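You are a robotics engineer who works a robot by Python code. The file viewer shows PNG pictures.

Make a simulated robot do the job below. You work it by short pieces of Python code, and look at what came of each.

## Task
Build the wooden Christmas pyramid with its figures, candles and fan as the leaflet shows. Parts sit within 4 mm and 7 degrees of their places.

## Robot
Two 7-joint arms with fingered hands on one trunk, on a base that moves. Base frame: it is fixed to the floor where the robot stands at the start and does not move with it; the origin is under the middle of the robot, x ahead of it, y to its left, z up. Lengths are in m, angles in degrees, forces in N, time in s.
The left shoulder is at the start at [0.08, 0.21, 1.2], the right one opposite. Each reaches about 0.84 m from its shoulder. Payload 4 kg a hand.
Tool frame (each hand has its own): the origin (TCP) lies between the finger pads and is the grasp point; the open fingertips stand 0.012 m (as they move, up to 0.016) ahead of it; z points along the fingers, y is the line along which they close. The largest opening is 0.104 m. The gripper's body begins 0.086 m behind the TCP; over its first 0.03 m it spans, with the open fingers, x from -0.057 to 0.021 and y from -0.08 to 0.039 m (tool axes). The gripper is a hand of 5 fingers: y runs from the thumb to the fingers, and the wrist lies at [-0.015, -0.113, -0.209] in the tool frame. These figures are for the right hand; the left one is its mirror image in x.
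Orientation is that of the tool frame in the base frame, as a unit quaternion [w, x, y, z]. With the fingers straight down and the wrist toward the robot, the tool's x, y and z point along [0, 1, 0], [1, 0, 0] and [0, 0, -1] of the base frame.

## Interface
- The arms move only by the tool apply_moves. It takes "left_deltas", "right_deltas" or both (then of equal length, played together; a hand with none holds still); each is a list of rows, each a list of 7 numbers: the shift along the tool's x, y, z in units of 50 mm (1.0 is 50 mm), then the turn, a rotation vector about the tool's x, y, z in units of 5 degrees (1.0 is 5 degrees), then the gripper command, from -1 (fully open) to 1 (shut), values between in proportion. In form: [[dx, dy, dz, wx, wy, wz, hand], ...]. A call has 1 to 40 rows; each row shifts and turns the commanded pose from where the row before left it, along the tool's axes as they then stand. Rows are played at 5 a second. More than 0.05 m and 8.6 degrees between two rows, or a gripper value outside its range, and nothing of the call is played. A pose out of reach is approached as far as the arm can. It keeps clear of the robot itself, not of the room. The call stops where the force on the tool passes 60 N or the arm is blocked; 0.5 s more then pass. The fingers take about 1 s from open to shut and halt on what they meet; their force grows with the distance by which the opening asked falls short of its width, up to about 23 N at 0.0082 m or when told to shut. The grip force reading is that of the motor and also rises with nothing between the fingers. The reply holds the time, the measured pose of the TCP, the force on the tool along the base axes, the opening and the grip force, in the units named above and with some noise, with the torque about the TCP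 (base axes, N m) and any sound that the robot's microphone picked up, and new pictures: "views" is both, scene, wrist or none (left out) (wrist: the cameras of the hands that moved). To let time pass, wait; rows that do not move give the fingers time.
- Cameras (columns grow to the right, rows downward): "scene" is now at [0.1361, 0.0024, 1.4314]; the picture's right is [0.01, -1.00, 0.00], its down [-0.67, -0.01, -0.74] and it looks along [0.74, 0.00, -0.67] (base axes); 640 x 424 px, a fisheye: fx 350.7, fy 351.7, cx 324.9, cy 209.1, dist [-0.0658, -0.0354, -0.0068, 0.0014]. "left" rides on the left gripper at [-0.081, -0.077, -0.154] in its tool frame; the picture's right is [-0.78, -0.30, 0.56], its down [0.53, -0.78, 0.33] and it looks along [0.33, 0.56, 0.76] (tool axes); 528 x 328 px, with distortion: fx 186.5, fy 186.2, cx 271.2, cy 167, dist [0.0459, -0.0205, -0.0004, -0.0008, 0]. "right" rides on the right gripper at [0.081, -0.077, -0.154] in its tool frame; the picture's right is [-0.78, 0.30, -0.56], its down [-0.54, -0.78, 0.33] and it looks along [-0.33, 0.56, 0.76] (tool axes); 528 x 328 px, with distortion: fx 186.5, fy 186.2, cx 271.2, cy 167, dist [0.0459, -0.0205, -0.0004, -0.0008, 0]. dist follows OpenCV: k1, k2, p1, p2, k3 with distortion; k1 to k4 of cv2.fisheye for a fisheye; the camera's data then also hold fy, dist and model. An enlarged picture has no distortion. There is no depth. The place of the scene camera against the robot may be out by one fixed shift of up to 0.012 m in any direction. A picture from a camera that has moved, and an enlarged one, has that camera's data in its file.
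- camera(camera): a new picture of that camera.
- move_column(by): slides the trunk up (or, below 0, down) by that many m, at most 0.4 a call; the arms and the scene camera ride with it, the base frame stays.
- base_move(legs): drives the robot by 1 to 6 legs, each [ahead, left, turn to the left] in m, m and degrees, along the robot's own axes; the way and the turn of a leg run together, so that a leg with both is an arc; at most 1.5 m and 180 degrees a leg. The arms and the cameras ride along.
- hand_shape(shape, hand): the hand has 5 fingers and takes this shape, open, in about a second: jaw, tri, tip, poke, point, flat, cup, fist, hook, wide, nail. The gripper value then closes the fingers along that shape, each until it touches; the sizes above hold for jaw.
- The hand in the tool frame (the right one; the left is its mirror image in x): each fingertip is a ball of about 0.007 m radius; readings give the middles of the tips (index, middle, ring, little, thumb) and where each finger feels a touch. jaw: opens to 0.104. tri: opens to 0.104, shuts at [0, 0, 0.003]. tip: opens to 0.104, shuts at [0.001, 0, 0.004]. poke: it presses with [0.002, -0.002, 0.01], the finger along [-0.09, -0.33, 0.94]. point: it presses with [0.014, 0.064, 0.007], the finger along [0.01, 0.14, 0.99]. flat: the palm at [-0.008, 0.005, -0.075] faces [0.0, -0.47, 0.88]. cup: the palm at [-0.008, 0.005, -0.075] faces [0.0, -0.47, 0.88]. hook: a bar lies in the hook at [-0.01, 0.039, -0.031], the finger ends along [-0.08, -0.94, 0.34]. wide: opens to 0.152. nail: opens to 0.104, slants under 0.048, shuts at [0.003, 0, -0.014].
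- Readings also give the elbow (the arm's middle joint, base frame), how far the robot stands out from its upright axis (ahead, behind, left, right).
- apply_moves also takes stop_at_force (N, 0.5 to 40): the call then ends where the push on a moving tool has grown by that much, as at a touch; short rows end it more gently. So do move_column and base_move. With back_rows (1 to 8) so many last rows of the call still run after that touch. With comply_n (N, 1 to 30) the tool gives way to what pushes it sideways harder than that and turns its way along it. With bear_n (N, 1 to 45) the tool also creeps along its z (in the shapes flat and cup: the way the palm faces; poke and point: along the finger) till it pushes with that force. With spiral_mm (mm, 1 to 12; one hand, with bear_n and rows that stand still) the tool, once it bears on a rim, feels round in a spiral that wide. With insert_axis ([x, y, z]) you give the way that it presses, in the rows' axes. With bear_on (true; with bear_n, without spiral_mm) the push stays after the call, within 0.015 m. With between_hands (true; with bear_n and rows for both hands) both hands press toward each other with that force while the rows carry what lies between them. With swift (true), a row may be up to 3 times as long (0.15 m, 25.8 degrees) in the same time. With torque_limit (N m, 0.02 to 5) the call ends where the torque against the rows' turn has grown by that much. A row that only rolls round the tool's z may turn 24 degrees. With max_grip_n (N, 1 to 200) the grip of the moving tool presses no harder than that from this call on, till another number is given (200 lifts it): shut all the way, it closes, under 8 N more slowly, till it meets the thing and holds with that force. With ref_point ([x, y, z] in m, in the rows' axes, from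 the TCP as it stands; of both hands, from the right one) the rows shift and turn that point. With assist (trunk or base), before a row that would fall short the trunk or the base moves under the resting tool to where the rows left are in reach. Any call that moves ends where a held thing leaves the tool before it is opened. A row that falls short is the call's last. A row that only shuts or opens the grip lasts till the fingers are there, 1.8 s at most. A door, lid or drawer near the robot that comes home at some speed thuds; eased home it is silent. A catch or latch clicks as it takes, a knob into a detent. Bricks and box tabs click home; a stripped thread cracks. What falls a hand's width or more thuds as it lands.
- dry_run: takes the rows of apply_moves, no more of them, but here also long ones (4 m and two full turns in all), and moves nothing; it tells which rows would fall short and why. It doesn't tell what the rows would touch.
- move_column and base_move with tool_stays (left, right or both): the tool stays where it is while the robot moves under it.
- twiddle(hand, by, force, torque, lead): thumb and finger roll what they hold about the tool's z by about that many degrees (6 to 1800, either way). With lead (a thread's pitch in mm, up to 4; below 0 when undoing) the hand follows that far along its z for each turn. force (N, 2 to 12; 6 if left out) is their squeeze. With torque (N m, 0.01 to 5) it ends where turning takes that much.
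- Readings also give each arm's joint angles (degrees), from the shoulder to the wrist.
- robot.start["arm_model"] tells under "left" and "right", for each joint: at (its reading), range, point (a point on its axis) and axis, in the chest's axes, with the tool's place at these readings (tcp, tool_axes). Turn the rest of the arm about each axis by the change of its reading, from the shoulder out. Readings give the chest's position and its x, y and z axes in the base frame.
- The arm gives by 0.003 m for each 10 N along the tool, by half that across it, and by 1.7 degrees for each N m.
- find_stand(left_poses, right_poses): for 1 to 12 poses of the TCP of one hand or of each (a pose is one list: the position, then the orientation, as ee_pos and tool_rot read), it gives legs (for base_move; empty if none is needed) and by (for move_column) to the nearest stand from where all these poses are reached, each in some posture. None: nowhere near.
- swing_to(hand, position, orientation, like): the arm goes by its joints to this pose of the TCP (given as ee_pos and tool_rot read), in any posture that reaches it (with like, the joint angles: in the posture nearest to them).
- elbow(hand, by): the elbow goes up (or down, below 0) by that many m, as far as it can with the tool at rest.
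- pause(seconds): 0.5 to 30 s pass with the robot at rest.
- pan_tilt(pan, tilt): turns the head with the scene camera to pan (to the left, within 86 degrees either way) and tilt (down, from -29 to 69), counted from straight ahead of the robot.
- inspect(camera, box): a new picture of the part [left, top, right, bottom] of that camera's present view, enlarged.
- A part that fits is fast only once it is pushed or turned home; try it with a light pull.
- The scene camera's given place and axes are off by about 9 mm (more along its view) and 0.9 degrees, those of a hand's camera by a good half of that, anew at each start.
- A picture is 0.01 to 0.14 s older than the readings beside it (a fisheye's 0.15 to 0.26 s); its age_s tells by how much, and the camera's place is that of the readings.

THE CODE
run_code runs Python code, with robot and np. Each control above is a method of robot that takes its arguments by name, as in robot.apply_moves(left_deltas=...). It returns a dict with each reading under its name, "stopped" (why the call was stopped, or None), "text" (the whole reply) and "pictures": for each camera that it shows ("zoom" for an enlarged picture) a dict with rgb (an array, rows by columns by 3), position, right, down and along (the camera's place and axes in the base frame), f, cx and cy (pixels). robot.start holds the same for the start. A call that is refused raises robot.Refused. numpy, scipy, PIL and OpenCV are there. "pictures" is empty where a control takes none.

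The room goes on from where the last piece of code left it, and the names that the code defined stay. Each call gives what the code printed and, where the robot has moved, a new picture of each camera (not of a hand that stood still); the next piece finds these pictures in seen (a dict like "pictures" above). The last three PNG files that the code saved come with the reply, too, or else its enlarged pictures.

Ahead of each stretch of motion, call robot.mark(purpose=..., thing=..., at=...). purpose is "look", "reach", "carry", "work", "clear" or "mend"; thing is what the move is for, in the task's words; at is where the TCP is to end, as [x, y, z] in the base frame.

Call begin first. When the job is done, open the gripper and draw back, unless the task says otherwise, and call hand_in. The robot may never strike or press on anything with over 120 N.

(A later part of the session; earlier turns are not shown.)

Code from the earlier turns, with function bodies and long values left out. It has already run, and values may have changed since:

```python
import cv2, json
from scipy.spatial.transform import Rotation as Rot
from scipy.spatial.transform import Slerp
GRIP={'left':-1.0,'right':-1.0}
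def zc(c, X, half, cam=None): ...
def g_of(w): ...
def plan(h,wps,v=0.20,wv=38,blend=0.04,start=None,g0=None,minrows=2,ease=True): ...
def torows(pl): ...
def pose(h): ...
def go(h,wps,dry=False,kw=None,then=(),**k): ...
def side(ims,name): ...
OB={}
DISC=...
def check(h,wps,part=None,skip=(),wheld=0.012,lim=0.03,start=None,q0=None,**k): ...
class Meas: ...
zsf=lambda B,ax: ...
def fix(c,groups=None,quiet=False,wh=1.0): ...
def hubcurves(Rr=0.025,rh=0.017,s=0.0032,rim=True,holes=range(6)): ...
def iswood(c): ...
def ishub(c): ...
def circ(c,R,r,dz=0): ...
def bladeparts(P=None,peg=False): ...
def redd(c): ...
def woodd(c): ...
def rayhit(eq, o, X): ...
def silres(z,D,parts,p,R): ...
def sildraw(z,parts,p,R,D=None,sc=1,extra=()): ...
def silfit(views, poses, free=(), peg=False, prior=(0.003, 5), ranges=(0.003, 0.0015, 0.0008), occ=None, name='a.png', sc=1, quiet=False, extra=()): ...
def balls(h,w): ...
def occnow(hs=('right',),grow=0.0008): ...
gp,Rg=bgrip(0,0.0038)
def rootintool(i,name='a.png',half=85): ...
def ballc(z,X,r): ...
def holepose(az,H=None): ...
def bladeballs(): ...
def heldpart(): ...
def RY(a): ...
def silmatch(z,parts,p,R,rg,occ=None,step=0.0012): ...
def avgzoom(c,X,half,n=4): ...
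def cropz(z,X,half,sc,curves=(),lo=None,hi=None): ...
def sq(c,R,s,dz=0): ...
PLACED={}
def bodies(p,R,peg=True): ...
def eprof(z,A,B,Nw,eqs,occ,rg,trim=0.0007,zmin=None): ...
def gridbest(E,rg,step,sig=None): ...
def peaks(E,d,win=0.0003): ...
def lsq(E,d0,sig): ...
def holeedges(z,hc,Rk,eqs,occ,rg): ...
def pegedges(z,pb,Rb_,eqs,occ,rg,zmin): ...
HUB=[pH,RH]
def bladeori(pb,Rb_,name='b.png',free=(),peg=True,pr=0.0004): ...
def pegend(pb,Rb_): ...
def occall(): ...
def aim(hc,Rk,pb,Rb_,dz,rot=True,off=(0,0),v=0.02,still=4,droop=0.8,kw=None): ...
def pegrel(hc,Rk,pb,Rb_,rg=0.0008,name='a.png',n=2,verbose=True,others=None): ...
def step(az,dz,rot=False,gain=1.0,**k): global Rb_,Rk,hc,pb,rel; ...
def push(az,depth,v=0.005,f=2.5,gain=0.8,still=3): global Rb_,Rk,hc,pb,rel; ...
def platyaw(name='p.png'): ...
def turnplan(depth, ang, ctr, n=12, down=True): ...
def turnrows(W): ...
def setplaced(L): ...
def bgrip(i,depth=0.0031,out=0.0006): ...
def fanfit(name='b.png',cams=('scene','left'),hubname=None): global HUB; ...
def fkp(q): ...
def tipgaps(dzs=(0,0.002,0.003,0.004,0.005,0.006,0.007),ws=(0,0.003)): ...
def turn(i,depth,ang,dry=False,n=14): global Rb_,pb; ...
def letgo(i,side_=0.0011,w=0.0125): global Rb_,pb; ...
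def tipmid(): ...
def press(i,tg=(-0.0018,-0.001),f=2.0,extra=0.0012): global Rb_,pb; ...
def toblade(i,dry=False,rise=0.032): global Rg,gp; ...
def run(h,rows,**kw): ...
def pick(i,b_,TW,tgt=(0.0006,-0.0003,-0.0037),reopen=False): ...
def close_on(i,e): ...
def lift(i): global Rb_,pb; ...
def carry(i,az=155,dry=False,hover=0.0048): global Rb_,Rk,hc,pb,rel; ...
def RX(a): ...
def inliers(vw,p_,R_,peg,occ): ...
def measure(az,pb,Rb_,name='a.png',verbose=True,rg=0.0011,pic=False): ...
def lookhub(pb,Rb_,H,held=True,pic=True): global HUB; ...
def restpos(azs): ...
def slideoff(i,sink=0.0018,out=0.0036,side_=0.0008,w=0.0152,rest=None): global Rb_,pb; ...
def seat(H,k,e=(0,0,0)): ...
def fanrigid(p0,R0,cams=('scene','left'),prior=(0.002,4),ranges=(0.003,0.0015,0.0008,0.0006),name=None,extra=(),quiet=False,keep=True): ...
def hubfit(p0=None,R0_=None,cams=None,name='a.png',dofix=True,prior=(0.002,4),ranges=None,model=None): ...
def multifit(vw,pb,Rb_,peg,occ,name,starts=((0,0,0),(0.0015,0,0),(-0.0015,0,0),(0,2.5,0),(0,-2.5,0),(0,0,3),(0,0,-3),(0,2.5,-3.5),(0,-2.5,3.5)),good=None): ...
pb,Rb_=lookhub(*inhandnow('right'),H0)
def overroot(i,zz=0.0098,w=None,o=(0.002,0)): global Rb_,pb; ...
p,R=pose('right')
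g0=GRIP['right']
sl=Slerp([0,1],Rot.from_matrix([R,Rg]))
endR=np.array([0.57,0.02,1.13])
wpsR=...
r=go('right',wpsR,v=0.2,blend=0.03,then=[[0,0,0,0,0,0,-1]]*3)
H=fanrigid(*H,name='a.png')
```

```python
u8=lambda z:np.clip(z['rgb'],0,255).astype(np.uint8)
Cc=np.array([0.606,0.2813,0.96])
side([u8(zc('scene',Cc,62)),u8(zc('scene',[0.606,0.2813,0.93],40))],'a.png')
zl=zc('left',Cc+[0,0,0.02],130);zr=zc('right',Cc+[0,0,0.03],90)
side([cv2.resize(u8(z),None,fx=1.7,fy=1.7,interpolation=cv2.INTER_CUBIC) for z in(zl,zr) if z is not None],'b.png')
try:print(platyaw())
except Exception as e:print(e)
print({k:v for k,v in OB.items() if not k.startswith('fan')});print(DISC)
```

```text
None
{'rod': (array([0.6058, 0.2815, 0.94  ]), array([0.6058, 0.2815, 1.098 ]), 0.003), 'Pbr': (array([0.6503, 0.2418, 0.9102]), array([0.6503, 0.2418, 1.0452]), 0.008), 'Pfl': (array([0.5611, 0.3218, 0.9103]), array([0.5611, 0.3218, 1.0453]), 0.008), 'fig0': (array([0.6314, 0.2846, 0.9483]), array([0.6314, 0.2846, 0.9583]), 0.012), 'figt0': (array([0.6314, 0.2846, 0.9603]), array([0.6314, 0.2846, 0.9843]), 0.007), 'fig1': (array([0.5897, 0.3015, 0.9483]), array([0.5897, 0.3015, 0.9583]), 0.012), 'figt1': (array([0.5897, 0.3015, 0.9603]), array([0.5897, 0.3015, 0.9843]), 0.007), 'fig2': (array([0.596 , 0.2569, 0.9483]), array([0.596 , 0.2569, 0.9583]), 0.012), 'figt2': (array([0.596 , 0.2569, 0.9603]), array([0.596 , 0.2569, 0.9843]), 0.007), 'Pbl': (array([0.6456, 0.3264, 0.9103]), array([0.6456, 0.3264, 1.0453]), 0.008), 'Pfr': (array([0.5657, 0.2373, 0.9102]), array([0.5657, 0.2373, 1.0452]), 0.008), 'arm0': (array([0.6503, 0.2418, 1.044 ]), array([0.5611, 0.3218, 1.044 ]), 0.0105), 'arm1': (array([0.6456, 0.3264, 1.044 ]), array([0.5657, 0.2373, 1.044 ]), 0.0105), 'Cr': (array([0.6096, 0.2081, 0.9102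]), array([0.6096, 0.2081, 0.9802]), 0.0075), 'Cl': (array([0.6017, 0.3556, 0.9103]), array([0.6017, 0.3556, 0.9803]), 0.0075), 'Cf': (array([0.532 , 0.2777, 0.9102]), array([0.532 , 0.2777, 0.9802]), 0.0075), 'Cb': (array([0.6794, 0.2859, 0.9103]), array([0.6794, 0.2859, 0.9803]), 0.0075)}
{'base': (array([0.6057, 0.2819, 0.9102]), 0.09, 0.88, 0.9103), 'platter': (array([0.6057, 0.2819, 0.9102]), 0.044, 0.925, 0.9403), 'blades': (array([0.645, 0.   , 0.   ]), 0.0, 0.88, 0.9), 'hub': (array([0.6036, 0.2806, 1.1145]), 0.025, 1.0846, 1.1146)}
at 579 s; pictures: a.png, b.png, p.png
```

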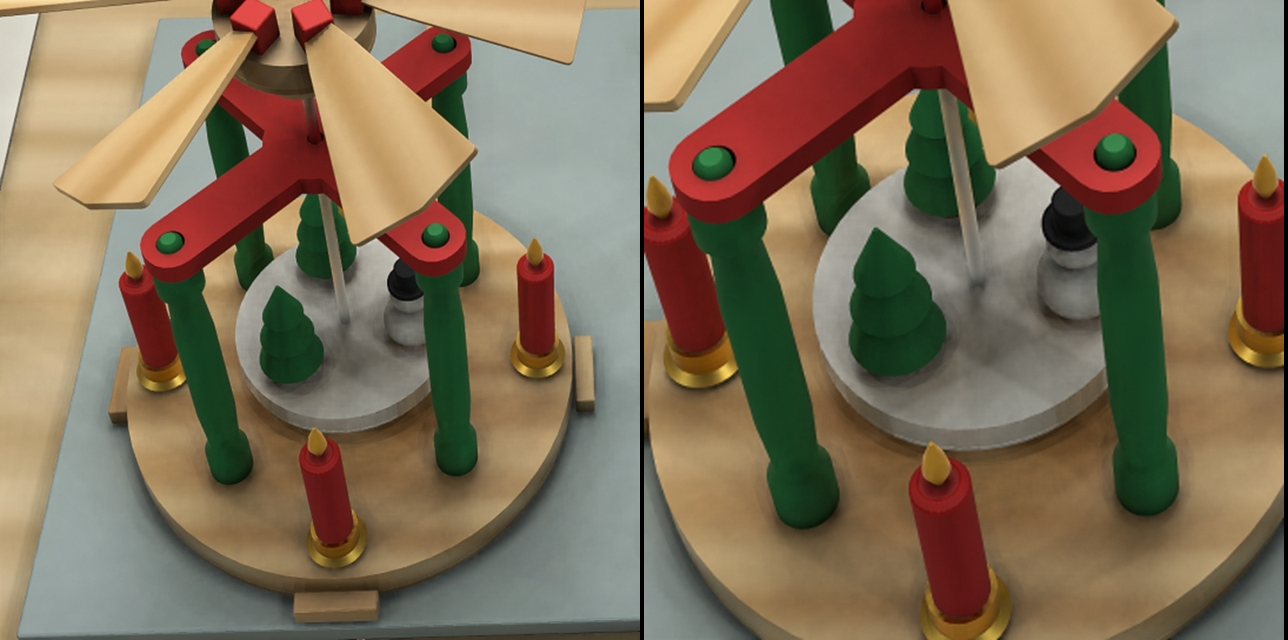

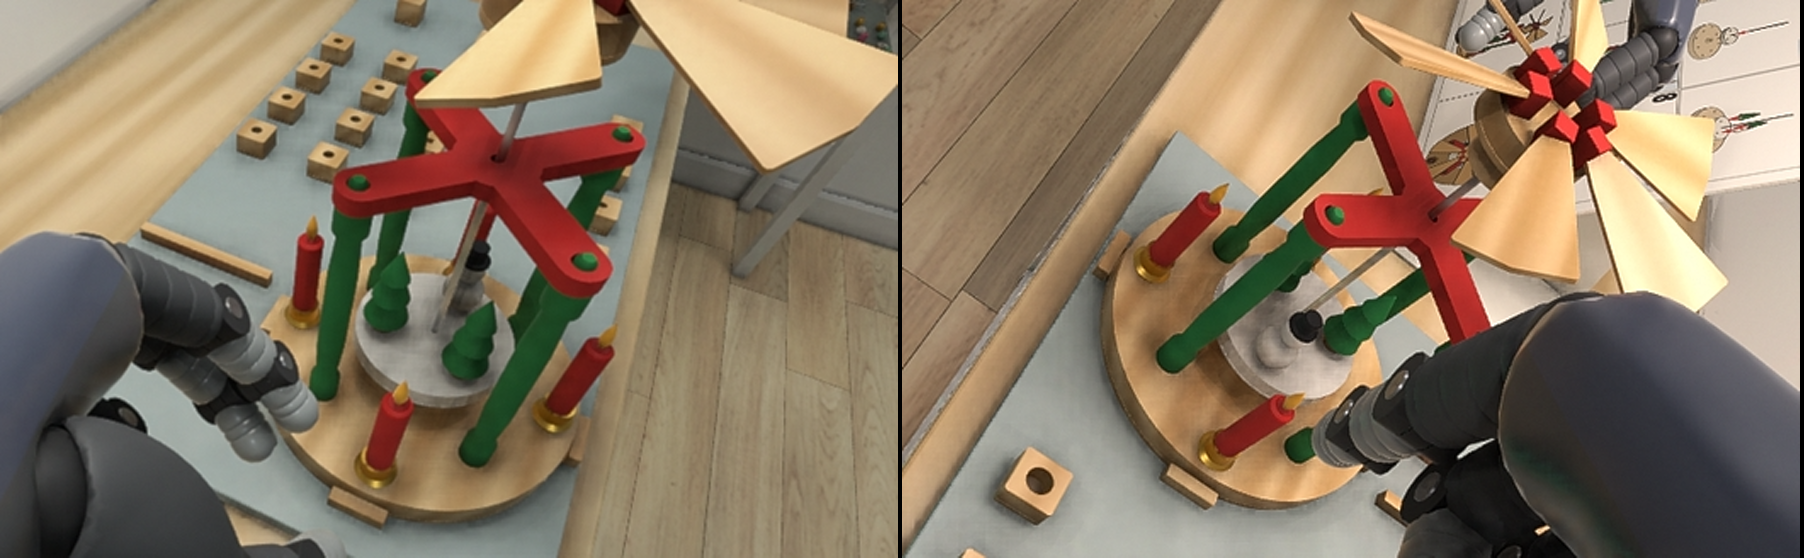

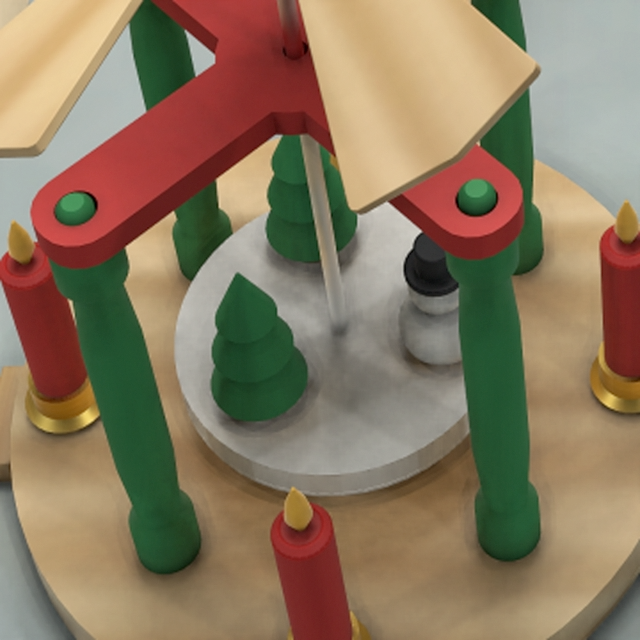

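```python
p,R=pose('left');print(p,R.round(2),GRIP['left'])
endL=np.array([0.51,0.53,1.09])
wpsL=[(p+[-0.025,0.025,0.012],None,GRIP['left']),(endL,None,-1)]
check('left',wpsL,v=0.15,blend=0.03,lim=0.09)
rowsL=torows(plan('left',wpsL,v=0.15,blend=0.03));print(np.array(rowsL).round(2))
print(robot.dry_run(left_deltas=rowsL)['text'][:300])
for pp,w in((p,0.028),(endL,0.104)):
    C,rr=balls('left',w);X=pp+C@R.T;print('x max',(X[:,0]+rr).max().round(3),'y min',(X[:,1]-rr).min().round(3),'z min',(X[:,2]-rr).min().round(3))
```

```text
[0.6133 0.4395 1.0298] [[ 0.55  0.72 -0.43]
 [ 0.57 -0.69 -0.44]
 [-0.62  0.   -0.79]] 0.46153846153846145
  clear mm (row,ball): {'leaflet': (21, 1, 32), 'fan0l': (69, 1, 4), 'Cl': (73, 1, 0), 'arm1': (74, 1, 2), 'Pbl': (77, 1, 2), 'fan0m': (81, 2, 4)} q end [  15.  113.  126.   74. -106. -113. -104.]
[[-0.05 -0.24 -0.07  0.   -0.   -0.    0.46]
 [-0.1  -0.47 -0.14  0.    0.    0.    0.46]
 [-0.14 -0.46 -0.15  0.    0.    0.    0.13]
 [-0.16 -0.45 -0.15  0.    0.    0.   -0.19]
 [-0.16 -0.45 -0.15  0.    0.    0.   -0.51]
 [-0.16 -0.45 -0.15  0.    0.    0.   -0.84]
 [-0.08 -0.23 -0.07  0.    0.    0.   -1.  ]]
every row is in reach
left fingertips at the last pose, as now bent (base frame): [[0.519, 0.509, 1.093], [0.528, 0.519, 1.082], [0.542, 0.574, 1.118], [0.551, 0.585, 1.116], [0.493, 0.544, 1.088]]
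x max 0.702 y min 0.406 z min 1.014
x max 0.598 y min 0.475 z min 1.074
at 581 s; pictures: scene
```

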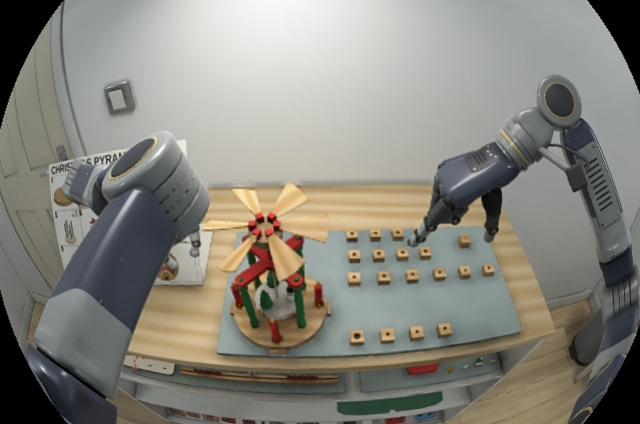

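```python
robot.mark(purpose='clear',thing='pyramid',at=[float(x) for x in endL])
r=go('left',wpsL,v=0.15,blend=0.03,then=[[0,0,0,0,0,0,-1]]*3);print(r['stopped'])
for c in('scene','left'):
    try:fix(c,quiet=True)
    except Exception as e:print(c,e)
H=fanrigid(*HUB,cams=('scene',),keep=False,prior=(0.003,5),ranges=(0.004,0.002,0.001,0.0006))
side([u8(zc('scene',[0.606,0.2813,1.03],100))],'a.png')
```

```text
>> left_mean force: [-0.05, 0.26, -0.13]
  >> right_mean force: [0.08, 0.02, -0.31]
left est [0.5109 0.53   1.0902] meas-pred mm [1.3 0.  0.3] deg [-0.1 -0.   0. ] F [0.3, -0.1, 0.2] T [0.0, -0.02, -0.02] w 0.097 gf 0.0 q [  13  112  122   74 -103 -115 -105] t 583.4
None
fan p [0.6031 0.2806 1.1146] tilt [-2.9 -1.2] yaw -28.8 sd [0.57 0.17 0.56] [0.21 0.2  0.16] rolls [0.4 0.3 0.2 0.2 0.  0.4]
  inl [('s0', 91, 93), ('s1', 95, 98), ('s2', 87, 92), ('s3', 66, 74), ('s4', 83, 87), ('s5', 87, 89)]
at 589 s; pictures: scene, left, a.png
```

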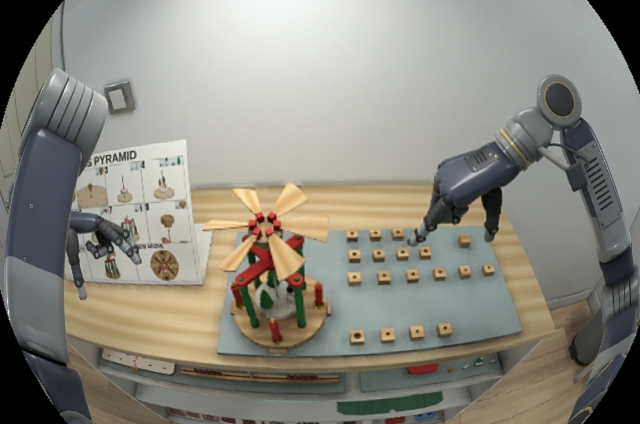

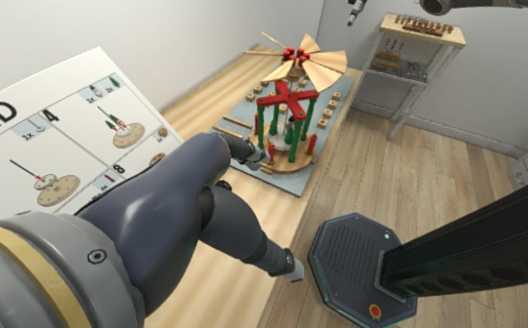

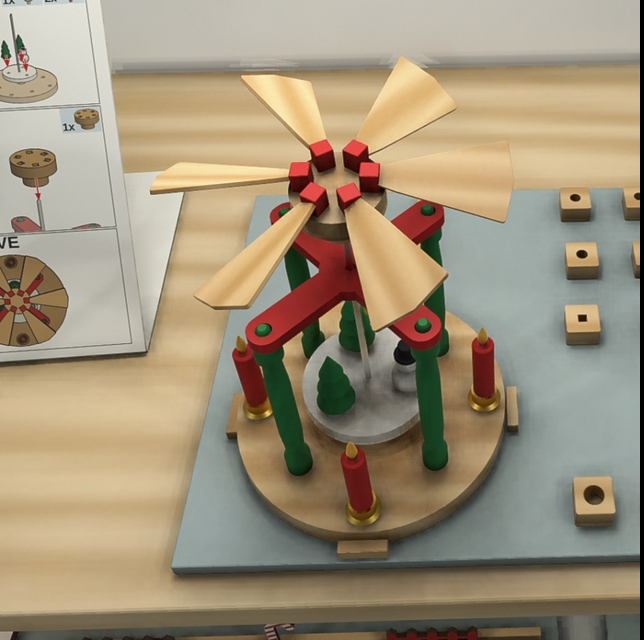

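```python
a=robot.inspect(camera='scene',box=[95,135,215,290])['pictures']['zoom']['rgb'];b=robot.inspect(camera='scene',box=[135,235,195,290])['pictures']['zoom']['rgb']
side([np.array(a),np.array(b)],'a.png')
```

```text
at 591 s; pictures: a.png
```

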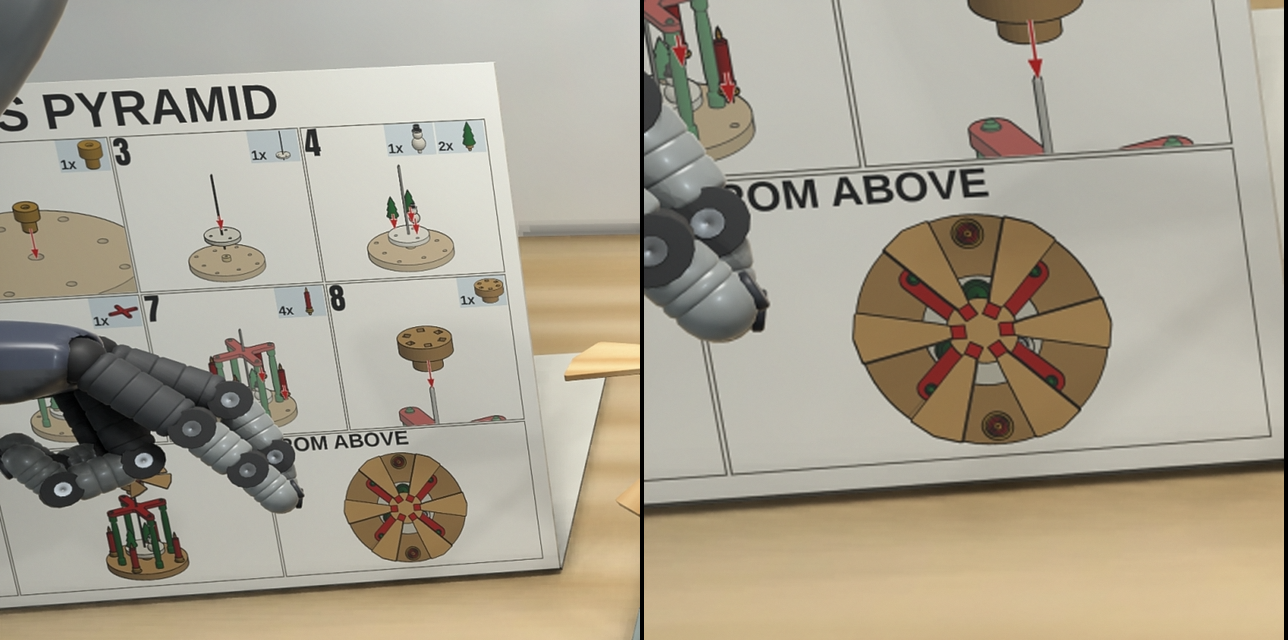

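Request:
hand_in()

```text
Handed in.
```

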